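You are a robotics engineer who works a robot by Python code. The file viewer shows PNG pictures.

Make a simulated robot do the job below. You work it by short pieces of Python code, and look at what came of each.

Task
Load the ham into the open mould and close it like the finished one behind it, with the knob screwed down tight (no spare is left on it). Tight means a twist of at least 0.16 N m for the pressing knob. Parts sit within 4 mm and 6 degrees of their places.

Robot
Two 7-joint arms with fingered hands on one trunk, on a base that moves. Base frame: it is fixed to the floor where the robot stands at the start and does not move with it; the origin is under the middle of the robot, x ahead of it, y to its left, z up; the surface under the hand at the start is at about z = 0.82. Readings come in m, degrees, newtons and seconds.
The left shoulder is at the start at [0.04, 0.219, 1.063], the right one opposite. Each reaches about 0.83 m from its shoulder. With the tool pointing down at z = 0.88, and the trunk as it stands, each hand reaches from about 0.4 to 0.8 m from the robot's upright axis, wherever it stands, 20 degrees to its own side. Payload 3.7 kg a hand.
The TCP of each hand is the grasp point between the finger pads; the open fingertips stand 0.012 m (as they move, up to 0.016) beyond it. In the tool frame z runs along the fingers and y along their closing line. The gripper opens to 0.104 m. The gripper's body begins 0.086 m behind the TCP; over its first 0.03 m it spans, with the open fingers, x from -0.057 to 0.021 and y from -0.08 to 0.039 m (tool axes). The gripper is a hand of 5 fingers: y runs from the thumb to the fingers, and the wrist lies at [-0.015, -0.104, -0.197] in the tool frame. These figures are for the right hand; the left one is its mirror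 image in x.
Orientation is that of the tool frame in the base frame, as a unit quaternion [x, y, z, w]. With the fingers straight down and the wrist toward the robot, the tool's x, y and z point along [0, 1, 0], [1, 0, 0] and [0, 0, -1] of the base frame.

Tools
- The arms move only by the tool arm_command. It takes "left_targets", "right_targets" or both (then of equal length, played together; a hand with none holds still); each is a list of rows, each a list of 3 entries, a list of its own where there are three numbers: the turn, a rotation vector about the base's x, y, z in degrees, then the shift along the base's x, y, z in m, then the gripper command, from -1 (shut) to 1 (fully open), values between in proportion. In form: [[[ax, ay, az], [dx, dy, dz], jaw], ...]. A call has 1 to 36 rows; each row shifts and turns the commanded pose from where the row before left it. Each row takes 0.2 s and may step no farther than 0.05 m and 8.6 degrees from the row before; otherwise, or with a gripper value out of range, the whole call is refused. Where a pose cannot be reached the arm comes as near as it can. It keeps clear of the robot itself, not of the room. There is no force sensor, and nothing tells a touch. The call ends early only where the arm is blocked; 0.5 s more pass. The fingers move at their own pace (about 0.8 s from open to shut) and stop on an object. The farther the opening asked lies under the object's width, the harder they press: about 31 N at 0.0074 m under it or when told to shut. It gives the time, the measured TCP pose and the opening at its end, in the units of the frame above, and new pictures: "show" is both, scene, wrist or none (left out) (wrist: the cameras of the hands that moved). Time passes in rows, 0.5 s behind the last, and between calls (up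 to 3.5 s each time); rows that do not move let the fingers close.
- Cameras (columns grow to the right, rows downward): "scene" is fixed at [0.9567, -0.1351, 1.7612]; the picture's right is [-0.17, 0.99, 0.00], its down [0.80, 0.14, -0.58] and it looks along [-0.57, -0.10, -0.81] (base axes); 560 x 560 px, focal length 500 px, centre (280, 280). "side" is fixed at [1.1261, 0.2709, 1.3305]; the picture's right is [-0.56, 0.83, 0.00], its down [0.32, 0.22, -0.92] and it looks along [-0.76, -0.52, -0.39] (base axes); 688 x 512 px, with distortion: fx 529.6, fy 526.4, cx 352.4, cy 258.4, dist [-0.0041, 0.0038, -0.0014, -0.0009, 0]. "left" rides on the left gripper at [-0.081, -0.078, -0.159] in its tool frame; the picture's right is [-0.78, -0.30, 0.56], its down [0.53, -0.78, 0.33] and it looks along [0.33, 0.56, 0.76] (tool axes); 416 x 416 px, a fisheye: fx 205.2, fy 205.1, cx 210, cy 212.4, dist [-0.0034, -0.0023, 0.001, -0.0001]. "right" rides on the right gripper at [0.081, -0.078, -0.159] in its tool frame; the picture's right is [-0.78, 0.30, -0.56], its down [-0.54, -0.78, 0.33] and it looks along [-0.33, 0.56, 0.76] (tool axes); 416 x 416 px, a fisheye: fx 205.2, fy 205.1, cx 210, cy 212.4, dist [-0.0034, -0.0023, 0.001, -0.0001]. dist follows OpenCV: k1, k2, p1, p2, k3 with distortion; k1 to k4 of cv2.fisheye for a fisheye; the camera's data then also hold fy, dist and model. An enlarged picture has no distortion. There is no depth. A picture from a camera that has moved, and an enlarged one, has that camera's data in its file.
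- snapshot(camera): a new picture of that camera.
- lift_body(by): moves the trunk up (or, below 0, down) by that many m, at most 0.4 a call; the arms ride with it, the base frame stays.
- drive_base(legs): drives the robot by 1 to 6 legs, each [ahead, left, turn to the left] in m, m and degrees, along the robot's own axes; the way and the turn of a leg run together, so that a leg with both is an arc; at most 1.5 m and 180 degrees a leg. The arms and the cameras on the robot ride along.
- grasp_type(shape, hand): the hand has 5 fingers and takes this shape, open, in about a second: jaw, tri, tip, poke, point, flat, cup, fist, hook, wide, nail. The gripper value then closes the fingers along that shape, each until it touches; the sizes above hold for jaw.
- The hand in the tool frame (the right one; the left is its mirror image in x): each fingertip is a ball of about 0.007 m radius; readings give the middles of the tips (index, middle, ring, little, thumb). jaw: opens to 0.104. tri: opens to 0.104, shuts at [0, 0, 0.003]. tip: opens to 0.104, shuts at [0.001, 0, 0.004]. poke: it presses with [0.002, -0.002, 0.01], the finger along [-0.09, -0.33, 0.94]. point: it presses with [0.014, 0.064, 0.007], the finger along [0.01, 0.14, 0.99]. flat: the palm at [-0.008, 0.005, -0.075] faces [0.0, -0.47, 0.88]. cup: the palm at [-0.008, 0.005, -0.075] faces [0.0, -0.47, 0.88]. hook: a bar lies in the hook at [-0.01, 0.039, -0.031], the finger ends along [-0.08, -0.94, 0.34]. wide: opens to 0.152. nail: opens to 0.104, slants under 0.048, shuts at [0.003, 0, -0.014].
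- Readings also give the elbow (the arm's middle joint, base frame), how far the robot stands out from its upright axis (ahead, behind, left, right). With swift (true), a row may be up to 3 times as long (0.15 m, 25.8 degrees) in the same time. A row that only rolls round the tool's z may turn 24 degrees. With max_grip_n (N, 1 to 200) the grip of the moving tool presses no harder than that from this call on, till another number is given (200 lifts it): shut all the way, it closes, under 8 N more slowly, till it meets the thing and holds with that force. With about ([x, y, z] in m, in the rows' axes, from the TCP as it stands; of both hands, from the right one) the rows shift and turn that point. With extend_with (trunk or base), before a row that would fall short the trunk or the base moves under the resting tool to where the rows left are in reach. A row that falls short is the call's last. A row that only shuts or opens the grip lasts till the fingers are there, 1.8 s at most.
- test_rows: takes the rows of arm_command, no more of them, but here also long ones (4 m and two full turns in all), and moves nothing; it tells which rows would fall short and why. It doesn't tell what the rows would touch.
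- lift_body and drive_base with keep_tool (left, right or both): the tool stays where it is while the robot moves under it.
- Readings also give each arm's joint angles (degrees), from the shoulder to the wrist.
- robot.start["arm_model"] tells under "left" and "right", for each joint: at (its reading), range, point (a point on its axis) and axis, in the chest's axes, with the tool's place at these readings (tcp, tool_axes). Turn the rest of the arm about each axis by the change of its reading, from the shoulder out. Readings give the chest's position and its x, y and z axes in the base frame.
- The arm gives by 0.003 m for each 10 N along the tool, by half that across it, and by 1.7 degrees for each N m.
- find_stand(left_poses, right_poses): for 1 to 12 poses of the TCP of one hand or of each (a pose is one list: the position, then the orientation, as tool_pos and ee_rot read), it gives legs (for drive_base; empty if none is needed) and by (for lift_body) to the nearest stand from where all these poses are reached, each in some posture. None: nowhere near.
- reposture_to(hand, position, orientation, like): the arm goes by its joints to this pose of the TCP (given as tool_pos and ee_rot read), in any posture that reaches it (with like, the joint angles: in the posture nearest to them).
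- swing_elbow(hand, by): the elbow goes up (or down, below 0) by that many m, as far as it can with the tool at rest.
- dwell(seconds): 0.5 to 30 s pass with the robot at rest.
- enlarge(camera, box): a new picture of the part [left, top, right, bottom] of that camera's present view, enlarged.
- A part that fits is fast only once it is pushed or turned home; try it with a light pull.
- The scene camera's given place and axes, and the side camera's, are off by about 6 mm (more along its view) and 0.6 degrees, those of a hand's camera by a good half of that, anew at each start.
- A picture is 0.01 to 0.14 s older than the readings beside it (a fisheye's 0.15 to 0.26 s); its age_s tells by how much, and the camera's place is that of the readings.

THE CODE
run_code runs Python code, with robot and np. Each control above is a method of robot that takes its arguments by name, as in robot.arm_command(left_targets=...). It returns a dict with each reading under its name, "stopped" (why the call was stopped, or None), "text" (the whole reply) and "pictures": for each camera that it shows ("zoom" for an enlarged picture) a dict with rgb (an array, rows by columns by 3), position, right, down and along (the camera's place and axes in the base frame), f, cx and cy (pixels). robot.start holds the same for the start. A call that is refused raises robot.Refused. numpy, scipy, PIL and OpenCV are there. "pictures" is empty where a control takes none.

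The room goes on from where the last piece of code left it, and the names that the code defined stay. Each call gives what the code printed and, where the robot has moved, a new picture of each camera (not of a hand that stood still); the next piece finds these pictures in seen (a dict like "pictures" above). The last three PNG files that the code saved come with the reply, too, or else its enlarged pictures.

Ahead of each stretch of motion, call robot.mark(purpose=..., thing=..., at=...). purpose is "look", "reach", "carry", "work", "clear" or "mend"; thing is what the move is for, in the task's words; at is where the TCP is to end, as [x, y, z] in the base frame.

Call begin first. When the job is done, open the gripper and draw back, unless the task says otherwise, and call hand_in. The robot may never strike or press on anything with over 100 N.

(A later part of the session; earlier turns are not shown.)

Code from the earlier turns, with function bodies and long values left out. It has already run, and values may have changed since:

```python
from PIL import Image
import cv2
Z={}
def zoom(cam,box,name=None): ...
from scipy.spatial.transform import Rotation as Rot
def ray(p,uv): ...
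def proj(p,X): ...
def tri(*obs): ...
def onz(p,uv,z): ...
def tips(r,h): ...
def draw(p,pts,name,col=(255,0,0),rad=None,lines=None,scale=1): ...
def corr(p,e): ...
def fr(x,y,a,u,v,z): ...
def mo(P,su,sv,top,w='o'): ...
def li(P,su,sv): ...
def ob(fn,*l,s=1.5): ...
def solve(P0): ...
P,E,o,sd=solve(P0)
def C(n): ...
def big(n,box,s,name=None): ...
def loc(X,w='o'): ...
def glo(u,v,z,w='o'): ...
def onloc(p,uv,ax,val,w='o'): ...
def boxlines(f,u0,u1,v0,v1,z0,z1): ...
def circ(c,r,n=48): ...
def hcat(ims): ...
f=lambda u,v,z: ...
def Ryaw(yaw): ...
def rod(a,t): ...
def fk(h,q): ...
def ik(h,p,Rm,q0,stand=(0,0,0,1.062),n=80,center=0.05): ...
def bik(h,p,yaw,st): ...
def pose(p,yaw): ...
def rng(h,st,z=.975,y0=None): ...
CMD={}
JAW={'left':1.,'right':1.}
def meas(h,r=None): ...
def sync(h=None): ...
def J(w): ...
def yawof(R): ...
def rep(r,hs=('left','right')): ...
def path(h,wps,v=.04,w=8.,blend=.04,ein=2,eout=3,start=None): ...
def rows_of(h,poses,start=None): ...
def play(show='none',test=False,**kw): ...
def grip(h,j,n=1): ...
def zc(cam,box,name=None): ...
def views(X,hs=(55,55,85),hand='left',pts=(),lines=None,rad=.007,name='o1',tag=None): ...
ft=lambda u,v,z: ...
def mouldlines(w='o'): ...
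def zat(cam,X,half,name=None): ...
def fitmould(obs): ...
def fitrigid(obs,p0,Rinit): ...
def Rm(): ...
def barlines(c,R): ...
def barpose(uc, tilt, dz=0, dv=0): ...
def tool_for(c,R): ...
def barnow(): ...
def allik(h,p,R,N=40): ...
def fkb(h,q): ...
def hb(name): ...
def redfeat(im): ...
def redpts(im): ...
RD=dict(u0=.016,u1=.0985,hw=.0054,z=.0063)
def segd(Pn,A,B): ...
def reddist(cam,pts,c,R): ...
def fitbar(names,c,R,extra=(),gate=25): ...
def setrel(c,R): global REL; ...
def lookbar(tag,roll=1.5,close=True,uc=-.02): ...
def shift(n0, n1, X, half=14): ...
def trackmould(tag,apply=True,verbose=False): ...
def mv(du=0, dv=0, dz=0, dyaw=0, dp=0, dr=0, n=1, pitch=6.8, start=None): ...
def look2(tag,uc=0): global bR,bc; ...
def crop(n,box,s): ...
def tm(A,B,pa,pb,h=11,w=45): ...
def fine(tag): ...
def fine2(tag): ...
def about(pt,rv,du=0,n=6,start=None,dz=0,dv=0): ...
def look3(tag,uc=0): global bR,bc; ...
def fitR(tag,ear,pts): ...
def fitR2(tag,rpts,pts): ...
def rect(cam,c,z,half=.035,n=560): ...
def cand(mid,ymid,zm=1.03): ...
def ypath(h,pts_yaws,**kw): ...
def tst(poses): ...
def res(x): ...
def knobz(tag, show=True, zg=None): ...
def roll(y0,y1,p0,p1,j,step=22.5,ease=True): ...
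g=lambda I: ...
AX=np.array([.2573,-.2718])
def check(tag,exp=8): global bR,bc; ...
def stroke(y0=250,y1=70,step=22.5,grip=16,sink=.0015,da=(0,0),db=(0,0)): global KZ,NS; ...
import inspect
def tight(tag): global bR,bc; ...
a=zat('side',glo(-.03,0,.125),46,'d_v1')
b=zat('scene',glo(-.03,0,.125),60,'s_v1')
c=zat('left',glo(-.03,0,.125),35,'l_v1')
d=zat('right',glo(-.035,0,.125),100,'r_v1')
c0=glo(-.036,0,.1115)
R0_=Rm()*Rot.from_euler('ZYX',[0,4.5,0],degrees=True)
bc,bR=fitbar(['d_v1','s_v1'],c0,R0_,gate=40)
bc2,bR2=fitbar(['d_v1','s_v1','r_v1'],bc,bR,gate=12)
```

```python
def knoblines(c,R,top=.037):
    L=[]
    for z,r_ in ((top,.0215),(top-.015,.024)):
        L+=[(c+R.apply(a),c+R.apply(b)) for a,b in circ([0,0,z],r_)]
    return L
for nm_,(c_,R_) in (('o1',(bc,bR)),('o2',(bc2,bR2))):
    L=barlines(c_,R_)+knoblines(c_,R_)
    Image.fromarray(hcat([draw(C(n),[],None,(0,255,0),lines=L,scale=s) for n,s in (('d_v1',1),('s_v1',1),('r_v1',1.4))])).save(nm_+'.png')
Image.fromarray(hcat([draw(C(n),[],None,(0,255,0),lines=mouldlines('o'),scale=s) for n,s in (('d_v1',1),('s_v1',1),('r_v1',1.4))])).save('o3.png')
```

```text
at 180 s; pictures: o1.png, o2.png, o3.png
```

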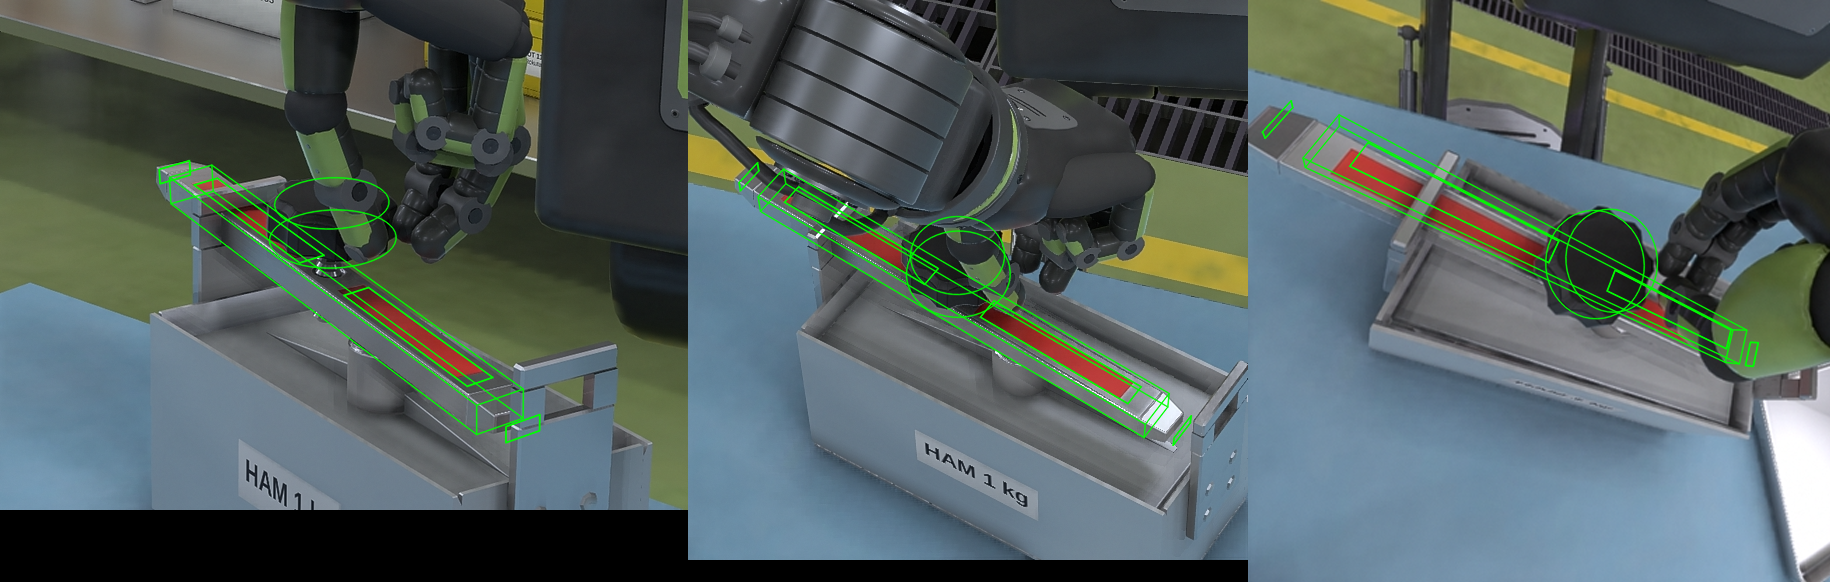

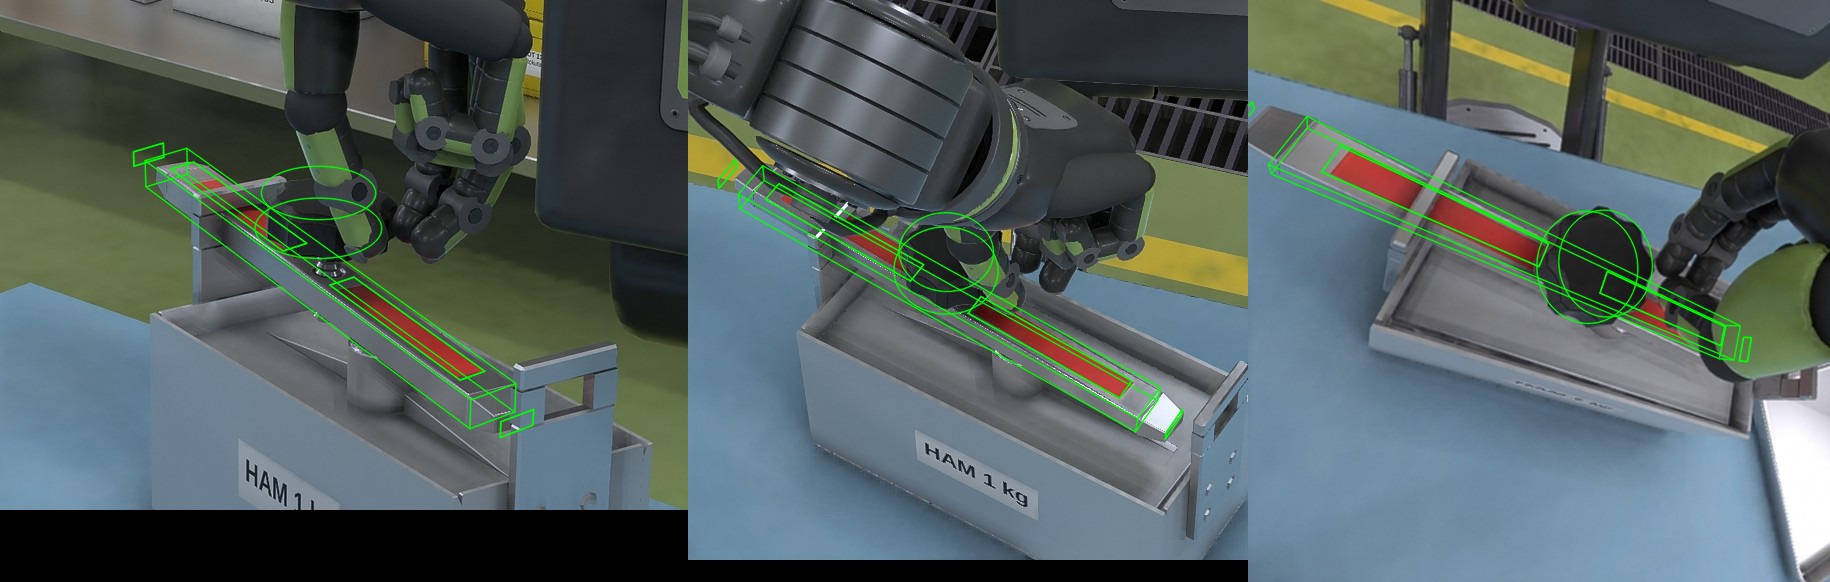

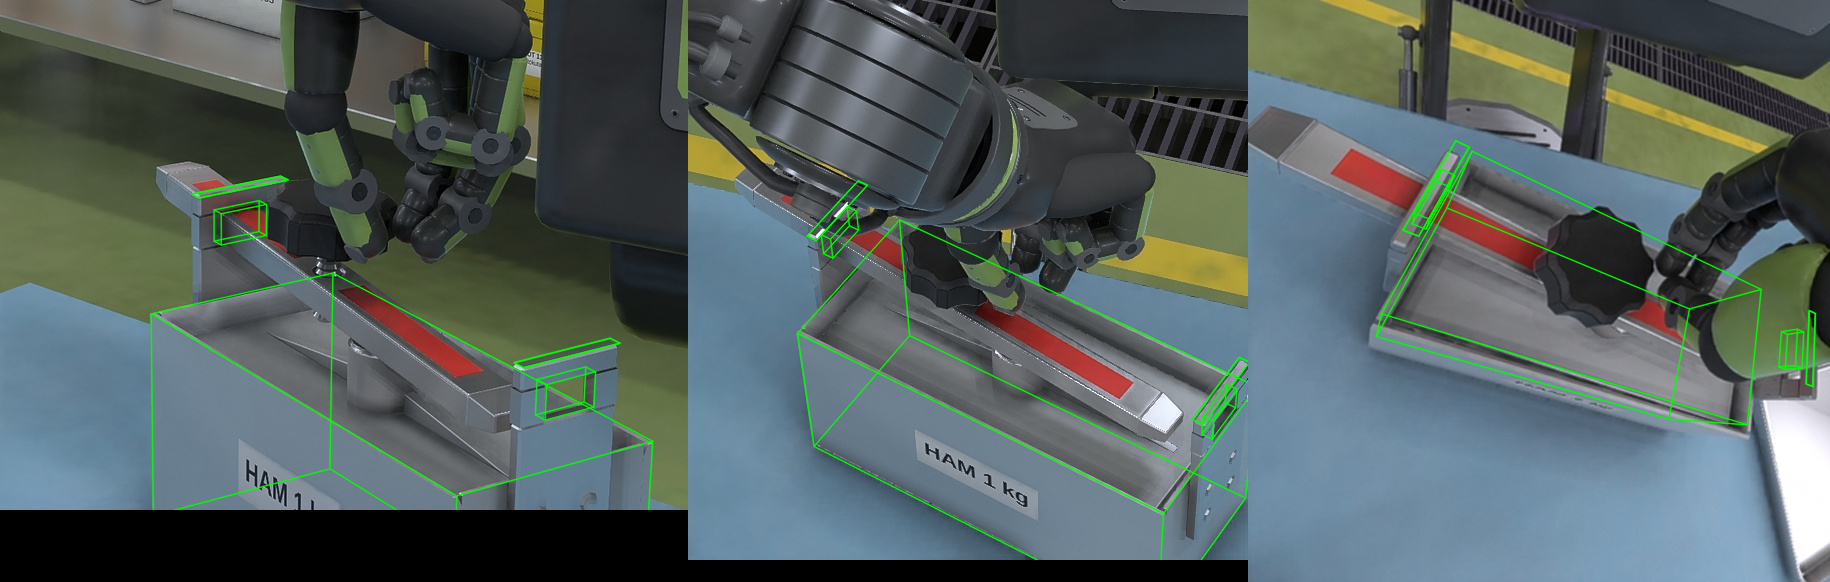

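```python
best=None
for u in (-.036,-.038,-.040,-.042):
    c_,R_=fitbar(['d_v1','s_v1'],glo(u,-.001,.1115),Rm()*Rot.from_euler('ZYX',[-2,5,4],degrees=True),gate=8)
a=zat('side',glo(-.038,0,.125),18,'d_v2');b=zat('side',glo(.07,0,.11),18,'d_v3');c=zat('side',glo(-.125,0,.125),18,'d_v4')
L=barlines(c_,R_)+knoblines(c_,R_)
Image.fromarray(hcat([draw(x,[],None,(0,255,0),lines=L) for x in (c,a,b)])).save('o1.png')
Image.fromarray(hcat([x['rgb'] for x in (c,a,b)])).save('o2.png')
```

```text
n [347, 366] rms 0.62 centre [-39.6  -0.7 111. ] yaw,pitch,roll [-2.83  4.38  5.83]
  front tip [ 84.9  -6.9 101.5] rear tip [-164.1    5.4  120.6]
n [347, 366] rms 0.62 centre [-39.6  -0.7 111. ] yaw,pitch,roll [-2.83  4.38  5.83]
  front tip [ 84.9  -6.9 101.5] rear tip [-164.1    5.4  120.6]
n [347, 366] rms 0.62 centre [-39.6  -0.7 111. ] yaw,pitch,roll [-2.83  4.38  5.83]
  front tip [ 84.9  -6.9 101.5] rear tip [-164.1    5.4  120.6]
n [346, 367] rms 0.62 centre [-39.6  -0.8 111. ] yaw,pitch,roll [-2.82  4.38  5.83]
  front tip [ 84.9  -6.9 101.5] rear tip [-164.1    5.4  120.6]
at 180 s; pictures: none, as the robot has not moved
```

```python
import os;print(os.getcwd(),[f for f in os.listdir('.') if f.endswith('png')][:40])
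bc,bR=c_,R_
Image.fromarray(hcat([draw(C(n),[],None,(0,255,0),lines=L) for n in ('d_v4','d_v2','d_v3')])).save('p1.png')
Image.fromarray(hcat([Z[n]['rgb'] for n in ('d_v4','d_v2','d_v3')])).save('p2.png')
```

```text
/workdir/runs/start0 ['l_d3.png', 'o3.png', 'd_fear.png', 's_ham.png', 's_drop2.png', 'd_fin2.png', 'd_fknob.png', 'r_base.png', 'l_open.png', 'l_lid.png', 's_open.png', 's_knob.png', 'r_d3.png', 's_m4.png', 'r_lid.png', 'd_drop.png', 's_m2.png', 'l_base.png', 'd_knob.png', 'r_open.png', 's_bar.png', 'o1.png', 'd_lid.png', 'd_knob2.png', 's_near.png', 's_drop.png', 's_lid.png', 'd_m3.png', 'd_bar.png', 't2.png', 'd_earL.png', 'r_bar.png', 's_leg.png', 's_fear.png', 'd_open.png', 'd_earR.png', 'd_leg.png', 'd_ham.png', 'd_m2.png', 'r_fin.png']
at 180 s; pictures: none, as the robot has not moved
```

View /workdir/runs/start0/p1.png

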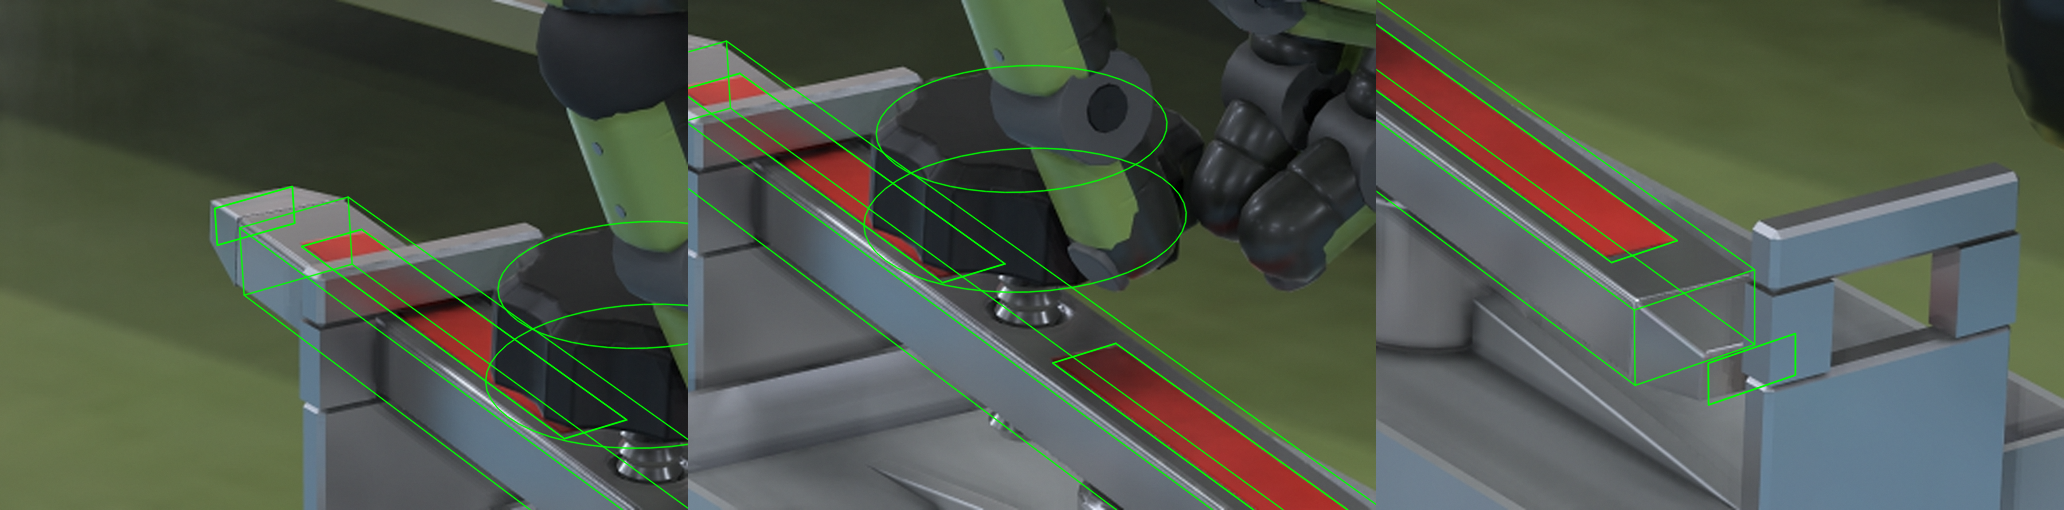

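View /workdir/runs/start0/p2.png

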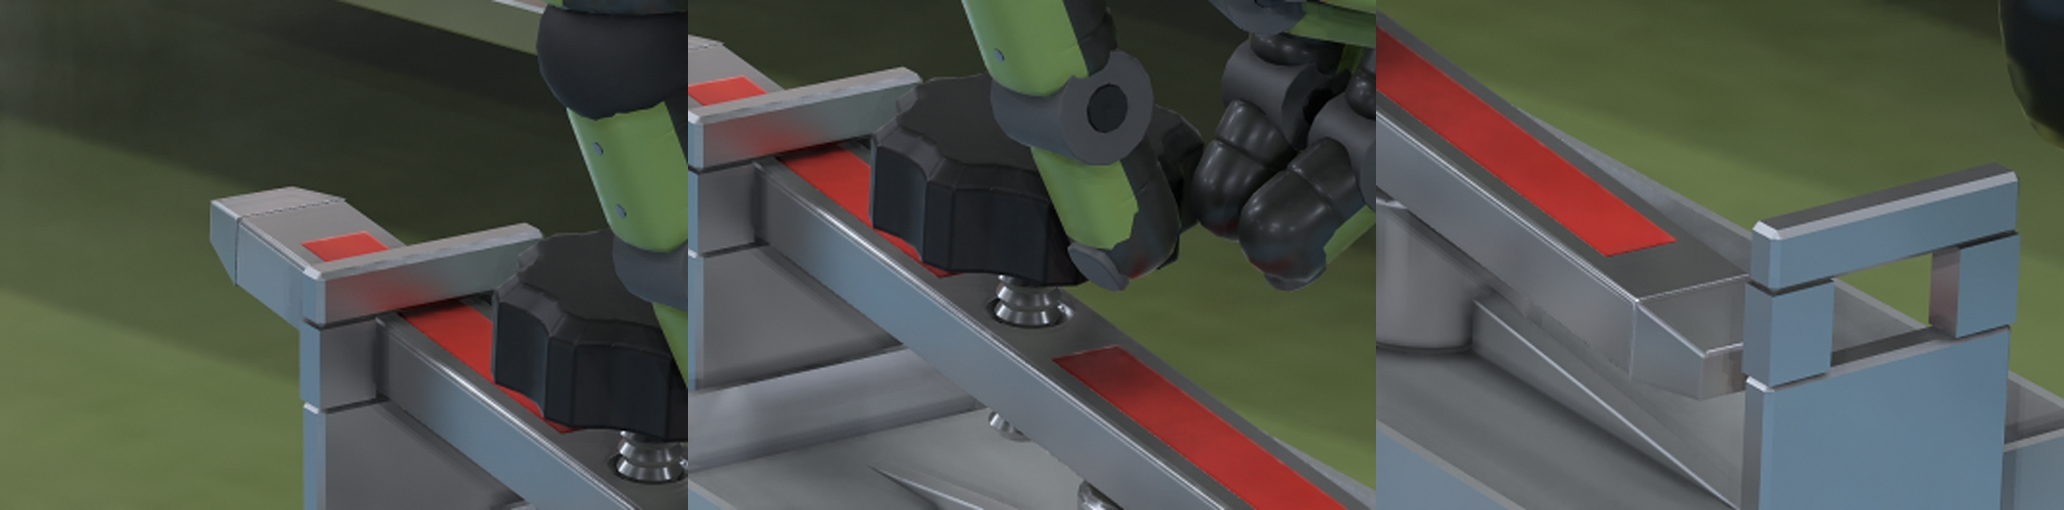

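```python
def axview(name,c,R,half=.022,sc=22):
    # picture resampled on the plane through the screw axis that faces the camera
    cm=C(name);z=R.apply([0,0,1]);d=c-cm['position'];d/=np.linalg.norm(d);x=np.cross(d,z);x/=np.linalg.norm(x)
    gx,gz=np.meshgrid(np.arange(-half*1000*1.25,half*1000*1.25,1/sc*2)/1000,np.arange(48,-22,-1/sc*2)/1000)
    X=c+gx[...,None]*x+gz[...,None]*z
    uv=proj(cm,X.reshape(-1,3)).reshape(*gx.shape,2).astype(np.float32)-.5
    im=cv2.remap(cm['rgb'],uv[...,0],uv[...,1],cv2.INTER_CUBIC)
    im=(255*(im/255.)**.7).astype(np.uint8)
    for zz in range(-20,48,5):
        y=int((48-zz)*sc/2);cv2.line(im,(0,y),(14,y),(0,255,0),1);cv2.putText(im,str(zz),(16,y+4),0,.4,(0,255,0))
    print(name,'elev %.1f'%np.degrees(np.arcsin(-d@z)))
    return im
zat('side',glo(0,0,.128,'f'),22,'d_fk');zat('side',glo(0,0,.115,'f'),52,'d_fw');zat('scene',glo(0,0,.115,'f'),72,'s_fw')
Rf=Rot.from_euler('z',P['fa'])
fc,fR=fitbar(['d_fw','s_fw'],glo(0,0,.117,'f'),Rf,gate=10)
print('finished bar',(loc(fc,'f')*1000).round(2),(Rf.inv()*fR).as_euler('ZYX',degrees=True))
c8,R8=fitbar(['d_t8w','s_t8w'],glo(0,0,.116),Rm(),gate=10)
Image.fromarray(hcat([axview('d_fk',fc,Rf),axview('d_pre',c8,Rm()),axview('d_v2',bc,Rm()*Rot.from_euler('ZYX',[-2.8,4.4,2.5],degrees=True))])).save('o1.png')
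```

```text
n [408, 526] rms 0.83 centre [-102.2 -263.9  116.9] yaw,pitch,roll [-54.13  -0.16  -3.94]
  front tip [ -29.  -365.2  117.2] rear tip [-175.5 -162.6  116.5]
finished bar [ -0.15  -0.99 116.87] [-0.0802 -0.1582 -3.9429]
n [420, 549] rms 0.64 centre [ -0.2   1.3 116. ] yaw,pitch,roll [-0.64  0.11  5.53]
  front tip [124.8  -0.1 115.7] rear tip [-125.1    2.7  116.2]
d_fk elev 21.6
d_pre elev 21.0
d_v2 elev 25.7
at 180 s; pictures: o1.png
```

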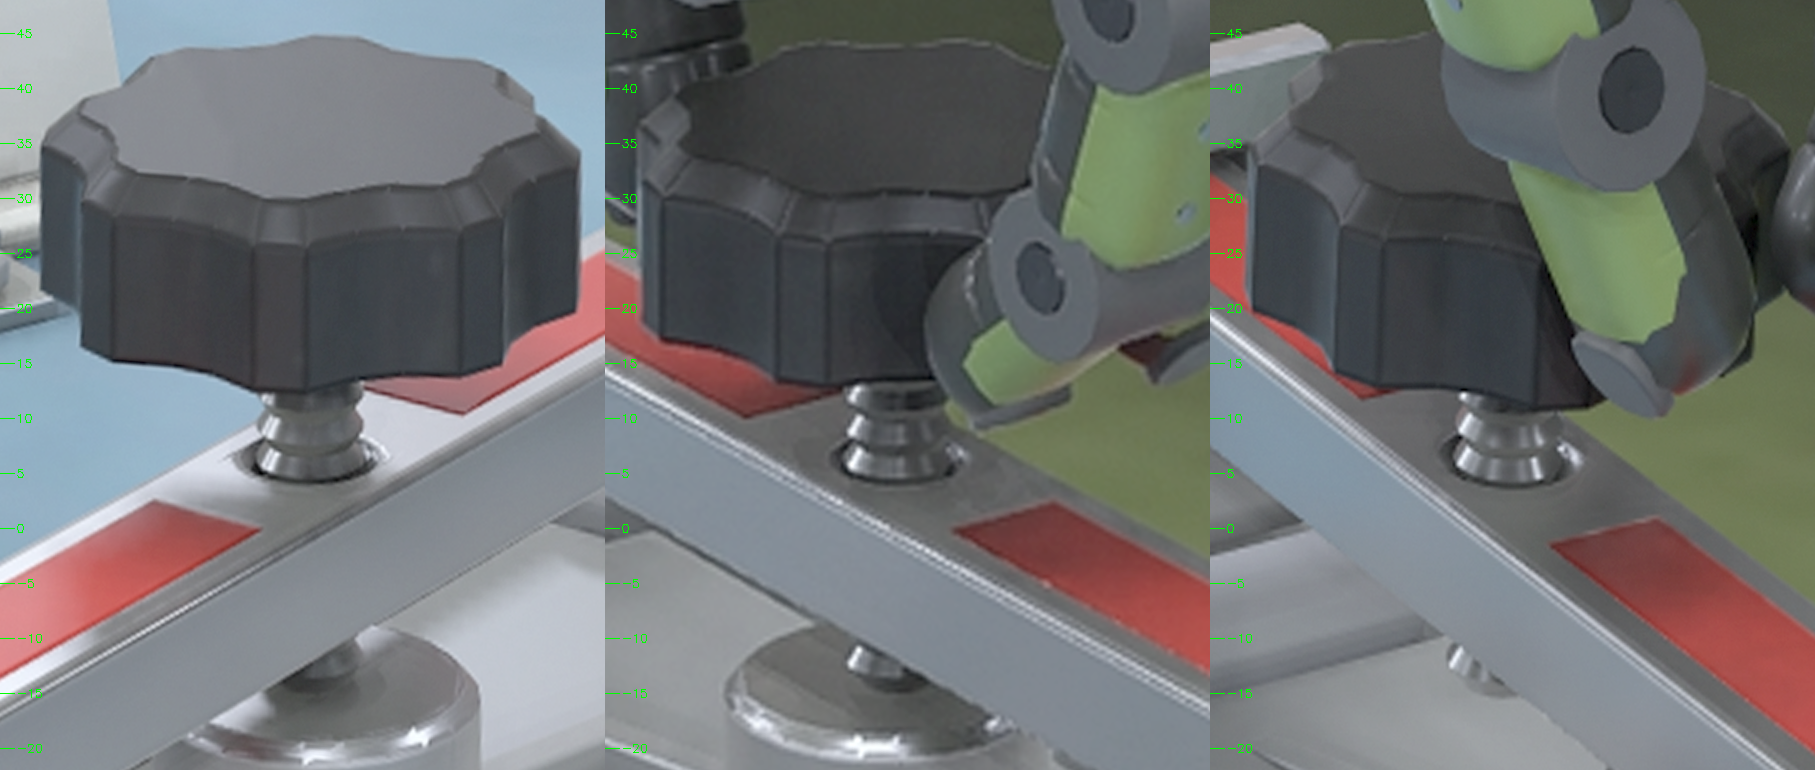

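View /workdir/runs/start0/o1.png

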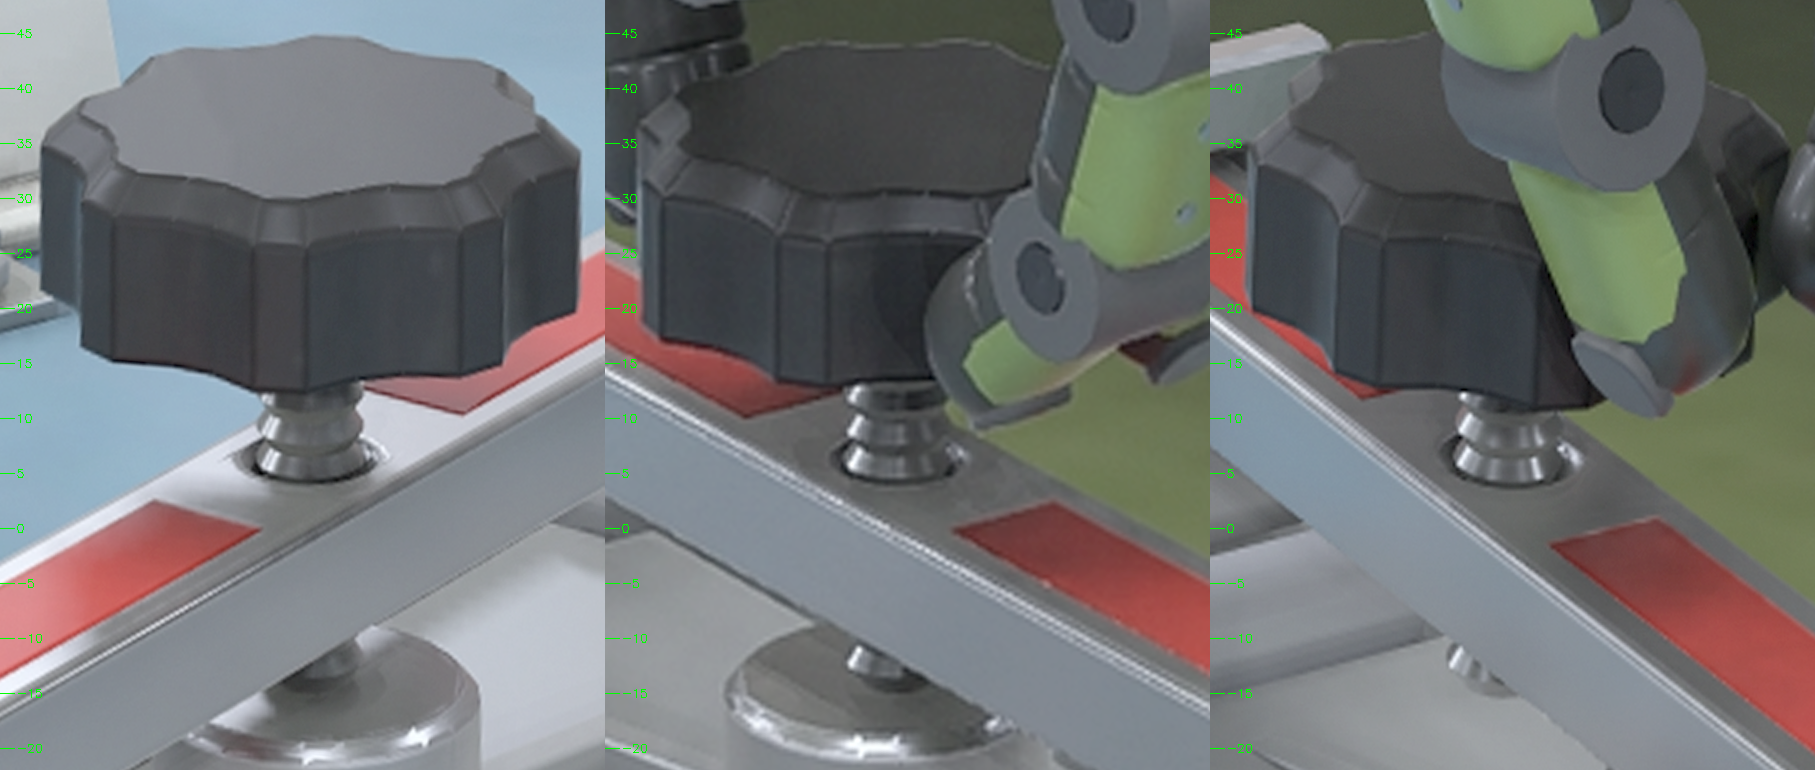

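```python
Rrel=Rm()*Rot.from_euler('ZYX',[-2.2,4.27,0],degrees=True)*Rm().inv()
pL=np.r_[AX,.9685]+Rm().apply([.001,-.0005,0])
pg=bc+Rrel.apply(pL-c8);Rg=Rrel*Ryaw(250)
print('grip',pg,loc(pg)*1000)
jo=J(.064);p,R=CMD['right']
JAW['right']=jo
A1=[(p,R,jo)]+path('right',[(pg,Rrel*Ryaw(160),jo)],v=.018,w=6,ein=1,eout=1)
A2=[(q,Rrel*Rq,j) for q,Rq,j in roll(160,250,pg,pg,jo,step=22.5)]
JAW['right']=-1
ps=A1+A2+[(pg,Rg,-1)]
print(len(A1),len(A2));tst(ps+[(pL+Rm().apply([-.039,0,0]),Ryaw(250),-1),(pL,Ryaw(250),-1),(pL,Ryaw(225),-1)])
```

```text
grip [ 0.2461 -0.3063  0.9634] [-35.8094  -2.7352 142.7253]
5 5
at 180 s; pictures: scene, side
```

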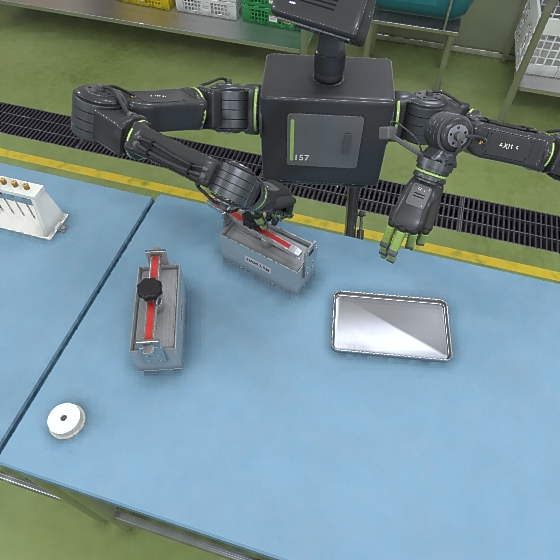

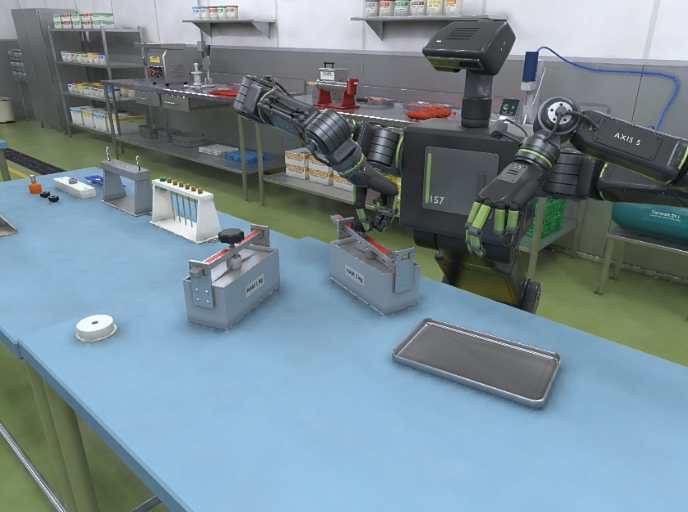

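```python
print(tst(ps+[(pL+Rm().apply([-.039,0,0]),Ryaw(250),-1),(pL,Ryaw(250),-1),(pL,Ryaw(225),-1)]))
```

```text
every row is in reach
at 180 s; pictures: scene, side
```

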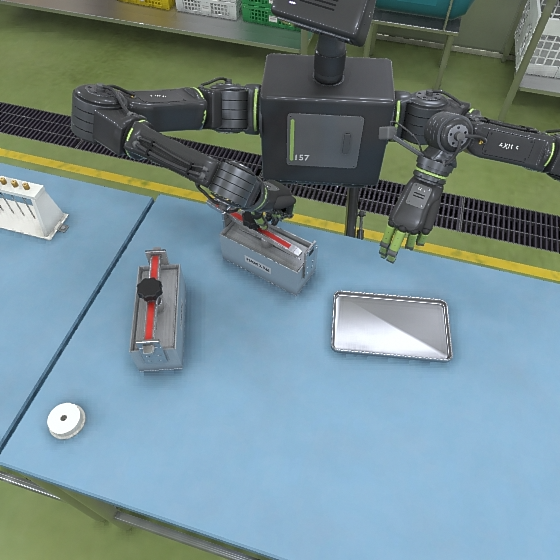

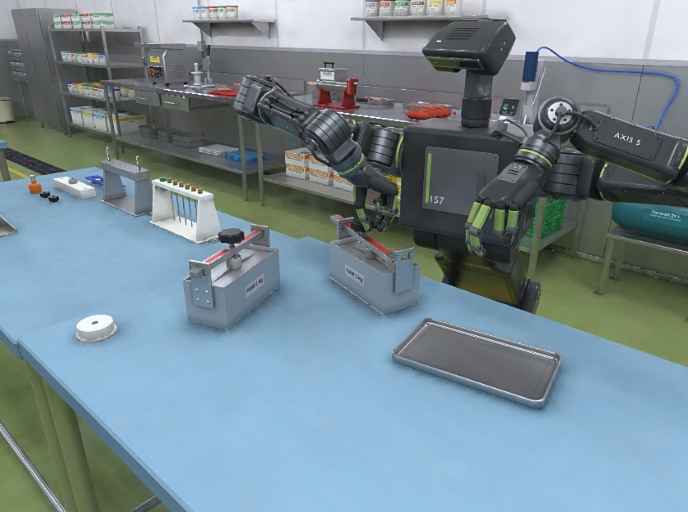

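```python
robot.mark(purpose='mend',thing='knob',at=list(pg))
r=play(right=A1+A2,max_grip_n=20)
def lookb(tag,u=-.02,fit=True):
    global bc,bR
    zat('side',glo(u,0,.122),46,'d_'+tag);zat('scene',glo(u,0,.122),60,'s_'+tag)
    trackmould(tag)
    if fit:
        for g in (20,8): bc,bR=fitbar(['d_'+tag,'s_'+tag],bc,bR,gate=g)
    L=barlines(bc,bR)
    Image.fromarray(hcat([draw(C(n+tag),[],None,(0,255,0),lines=L) for n in ('d_','s_')])).save('o1.png')
lookb('w1')
Image.fromarray(cv2.resize(zat('right',pg,60,'r_w1')['rgb'],None,fx=1.6,fy=1.6,interpolation=cv2.INTER_CUBIC)).save('o2.png')
```

```text
t 184.0 stopped None base [-0.0405, -0.1892, 4.8] chest z 1.0639
right [ 0.2463 -0.3058  0.9638] yaw -112.38 z [-0.0336 -0.0667 -0.9972] open 0.0633 q [120.7, 21.5, -103.2, 118.9, 134.8, -112.3, -150.3] 
   err mm [0.2075 0.4587 0.407 ] deg [ 0.0523  0.1407 -0.2005] 
   tips [[0.0087, 0.0389, 0.0038], [-0.0086, 0.039, 0.0039], [-0.0252, -0.0078, -0.0567], [-0.0359, -0.0082, -0.0622], [0.0004, -0.04, 0.0031]]
mould n 15 med res 0.17 moved u,v mm [-0.01 -0.01] deg 0.02 [ 0.2572 -0.2721  1.1815]
n [357, 464] rms 0.69 centre [-39.   -0.7 111. ] yaw,pitch,roll [-2.89  4.34  6.04]
  front tip [ 85.4  -7.  101.5] rear tip [-163.5    5.5  120.5]
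n [357, 464] rms 0.69 centre [-39.   -0.7 111. ] yaw,pitch,roll [-2.89  4.34  6.04]
  front tip [ 85.4  -7.  101.5] rear tip [-163.5    5.5  120.5]
at 184 s; pictures: scene, right, side, o1.png, o2.png
```

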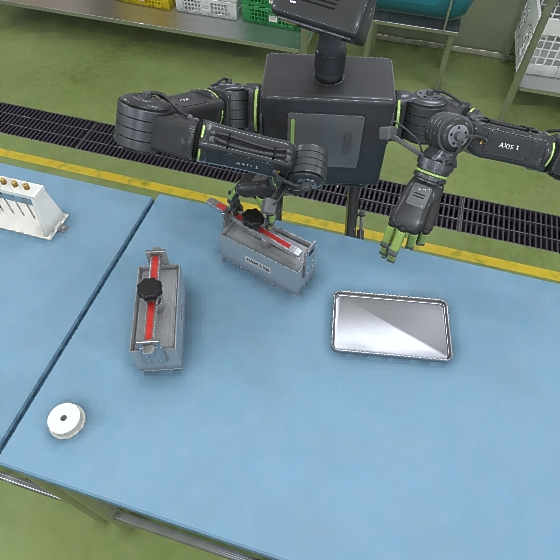

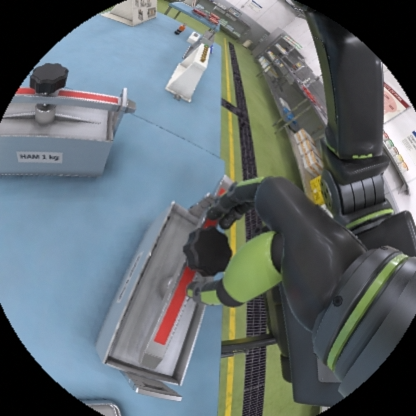

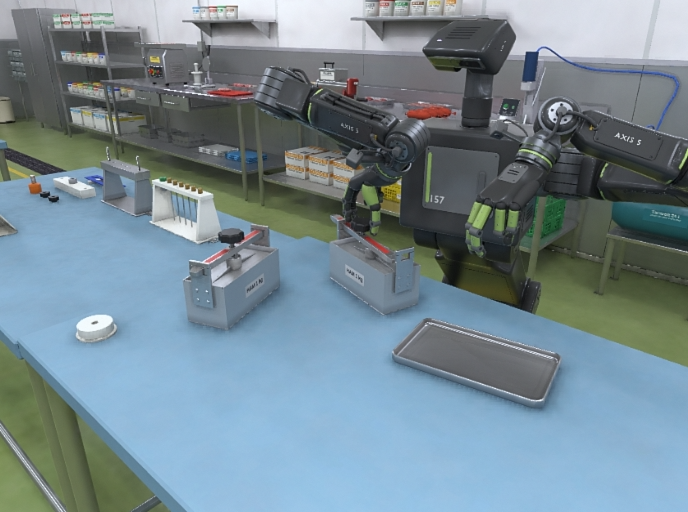

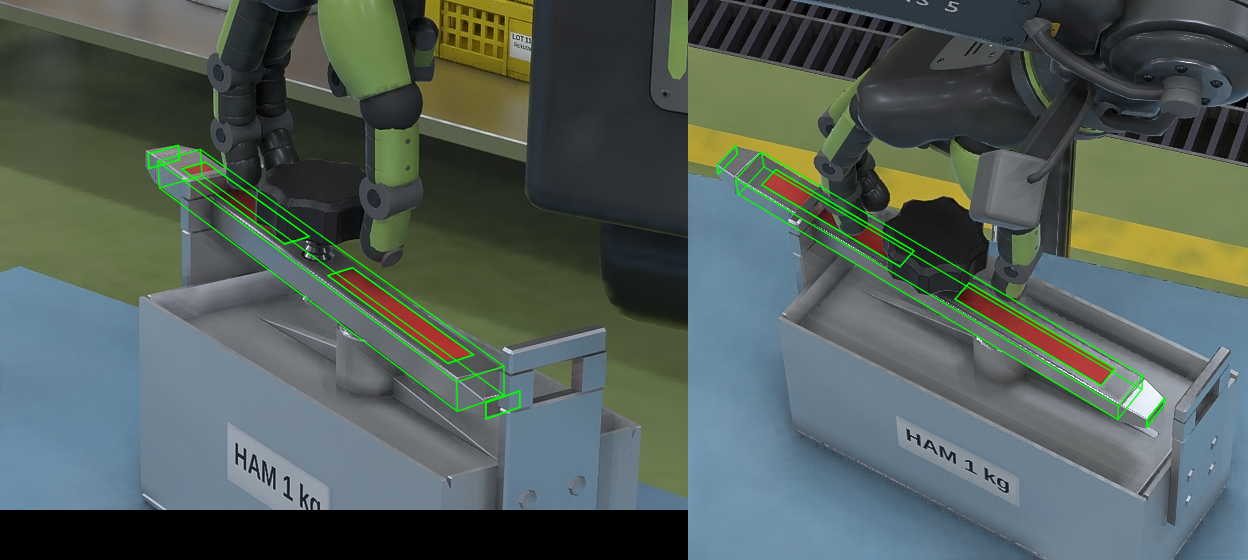

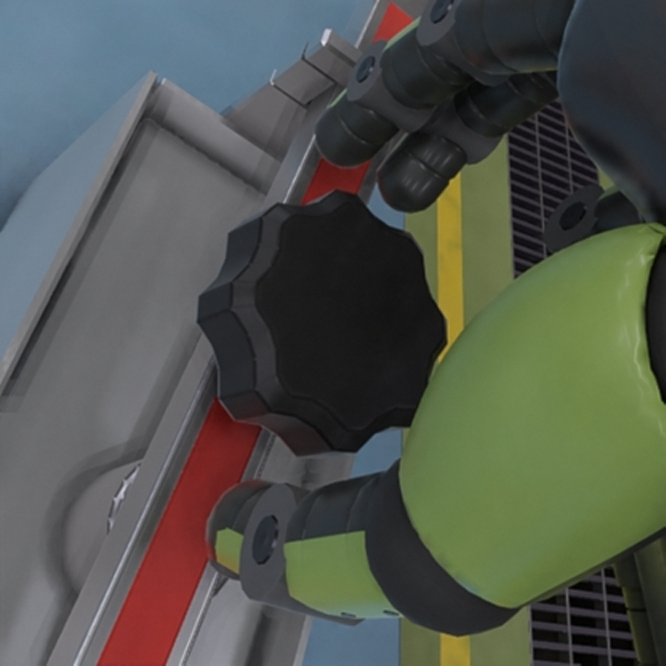

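```python
p1=pL+Rm().apply([-.0388,0,.0010])
robot.mark(purpose='mend',thing='bar',at=list(p1))
JAW['right']=-1
ps=[(pg,Rg,-1)]+path('right',[(p1,Ryaw(250),-1)],v=.003,w=2,ein=1,eout=1)
print(len(ps));r=play(right=ps,max_grip_n=22)
bc,bR=glo(-.039,.0013,.1165),Rm()*Rot.from_euler('ZYX',[-.6,.5,5.5],degrees=True)
lookb('w2')
a=zat('side',glo(-.02,0,.108),16,'d_w2a');b=zat('side',glo(.09,0,.118),18,'d_w2b');c=zat('right',glo(.095,0,.117),40,'r_w2b')
Image.fromarray(hcat([x['rgb'] for x in (a,b,c)])).save('o2.png')
```

```text
5
t 186.7 stopped None base [-0.0405, -0.1893, 4.8] chest z 1.0638
right [ 0.2442 -0.3064  0.9692] yaw -110.28 z [ 0.0004  0.002  -1.    ] open 0.035 q [121.7, 24.2, -100.6, 121.8, 133.6, -111.0, -151.2] 
   err mm [ 0.7825  0.5622 -0.3   ] deg [ 0.1129 -0.0199 -0.2816] 
   tips [[0.0087, 0.0268, 0.004], [-0.0091, 0.0248, 0.0031], [-0.0257, -0.0054, -0.0637], [-0.0352, -0.0059, -0.0701], [-0.0003, -0.0281, 0.0029]]
mould n 17 med res 0.16 moved u,v mm [-0.   -0.01] deg -0.02 [ 0.2572 -0.2721  1.1812]
n [398, 498] rms 0.76 centre [-38.2   0.5 116. ] yaw,pitch,roll [-0.64 -0.06  5.85]
  front tip [ 86.8  -0.8 116.1] rear tip [-163.1    1.9  115.9]
n [398, 498] rms 0.76 centre [-38.1   0.5 116. ] yaw,pitch,roll [-0.62 -0.04  5.84]
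  front tip [ 86.8  -0.8 116.1] rear tip [-163.1    1.9  115.9]
at 187 s; pictures: scene, right, side, o1.png, o2.png
```

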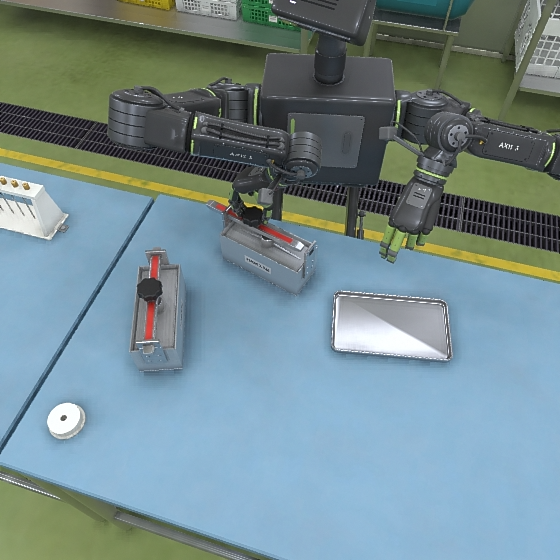

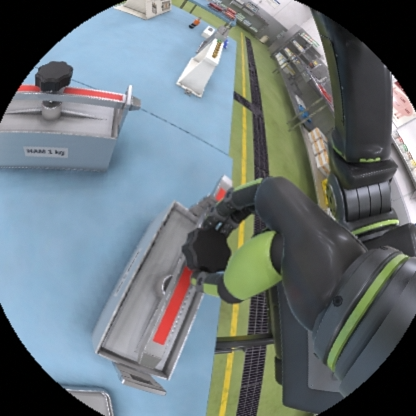

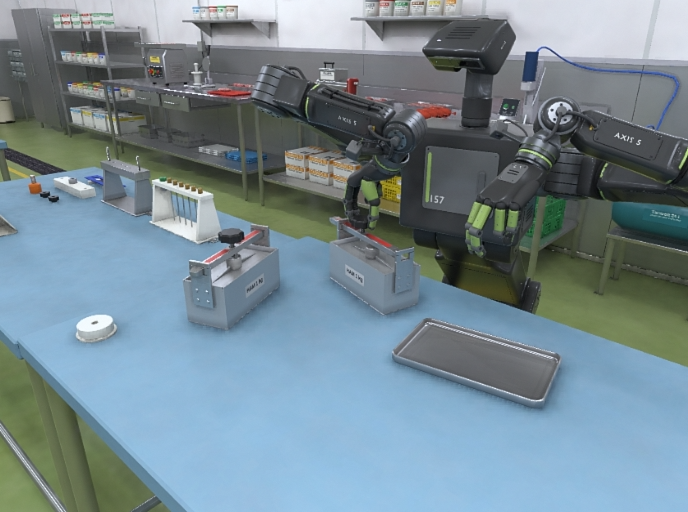

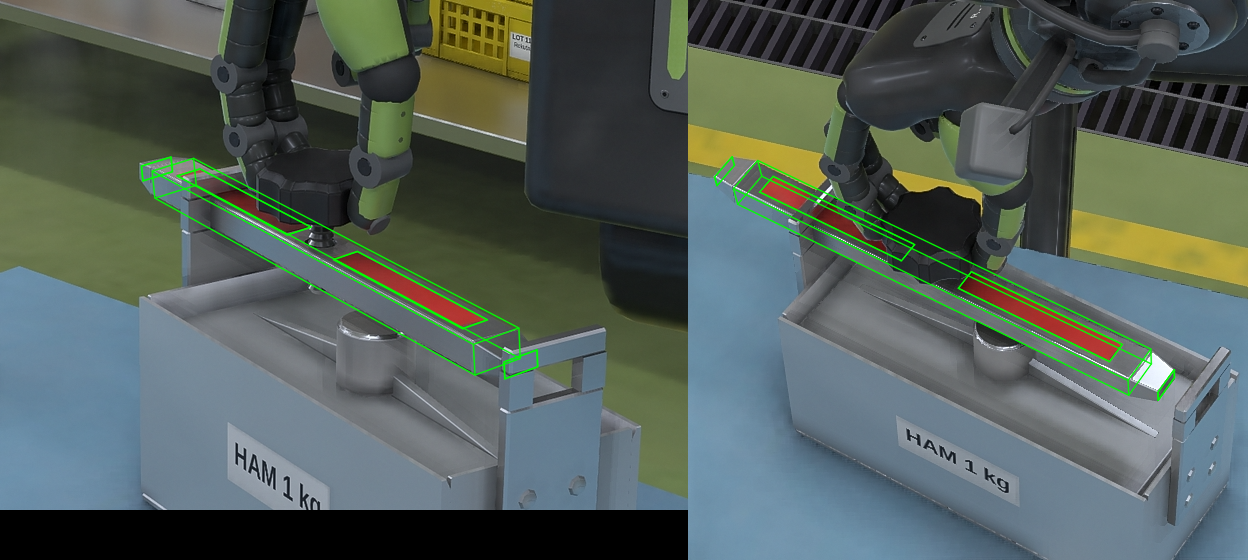

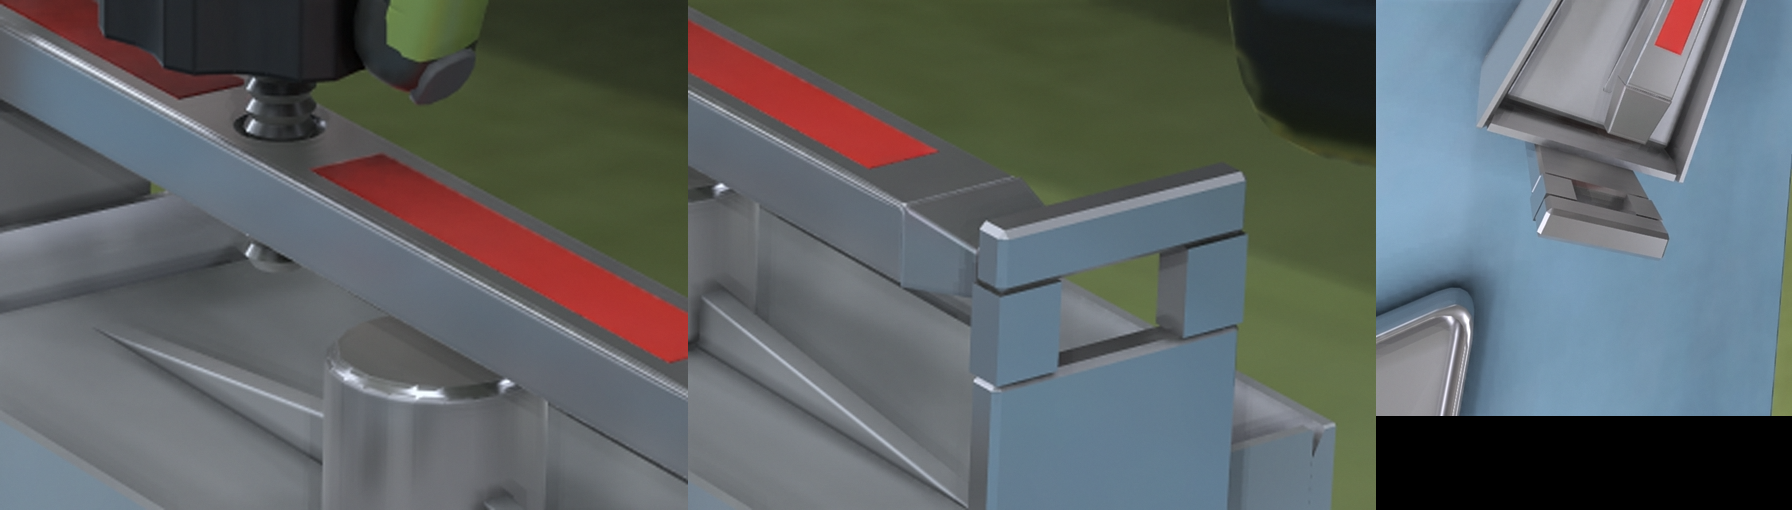

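```python
p2=p1+Rm().apply([.0195,.0008,.0010])
robot.mark(purpose='mend',thing='bar',at=list(p2))
r=play(right=path('right',[(p1+Rm().apply([.006,.0008,.0010]),Ryaw(250.4),-1),(p2,Ryaw(250.4),-1)],v=.007,w=2,blend=.003,ein=1,eout=1))
bc=bc+Rm().apply([.0195,.0008,.0008])
lookb('w3')
def det(tag):
    a=zat('side',glo(-.005,0,.108),16,'d_'+tag+'a');b=zat('side',glo(.1,0,.118),18,'d_'+tag+'b');c=zat('right',glo(.1,0,.117),35,'r_'+tag+'b')
    Image.fromarray(hcat([x['rgb'] for x in (a,b,c)])).save('o2.png')
det('w3')
```

```text
t 187.8 stopped None base [-0.0405, -0.1892, 4.8] chest z 1.0637
right [ 0.2496 -0.2899  0.9699] yaw -109.81 z [-0.0023 -0.0016 -1.    ] open 0.0349 q [121.6, 20.9, -100.5, 118.3, 133.8, -111.1, -152.1] 
   err mm [-0.4846 -1.2801 -0.6   ] deg [-0.0934  0.1324 -0.2102] 
   tips [[0.0087, 0.0268, 0.004], [-0.0091, 0.0248, 0.0031], [-0.0249, -0.0042, -0.0647], [-0.0374, -0.006, -0.0711], [-0.0003, -0.0281, 0.0029]]
mould n 13 med res 0.24 moved u,v mm [-0.01  0.01] deg -0.01 [ 0.2572 -0.2721  1.1811]
n [436, 525] rms 0.63 centre [-19.7   1.5 117.6] yaw,pitch,roll [ 0.01 -0.53  5.16]
  front tip [105.3   1.5 118.8] rear tip [-144.7    1.5  116.5]
n [436, 525] rms 0.63 centre [-19.7   1.5 117.6] yaw,pitch,roll [ 0.01 -0.53  5.16]
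  front tip [105.3   1.5 118.8] rear tip [-144.7    1.5  116.5]
at 188 s; pictures: scene, right, side, o1.png, o2.png
```

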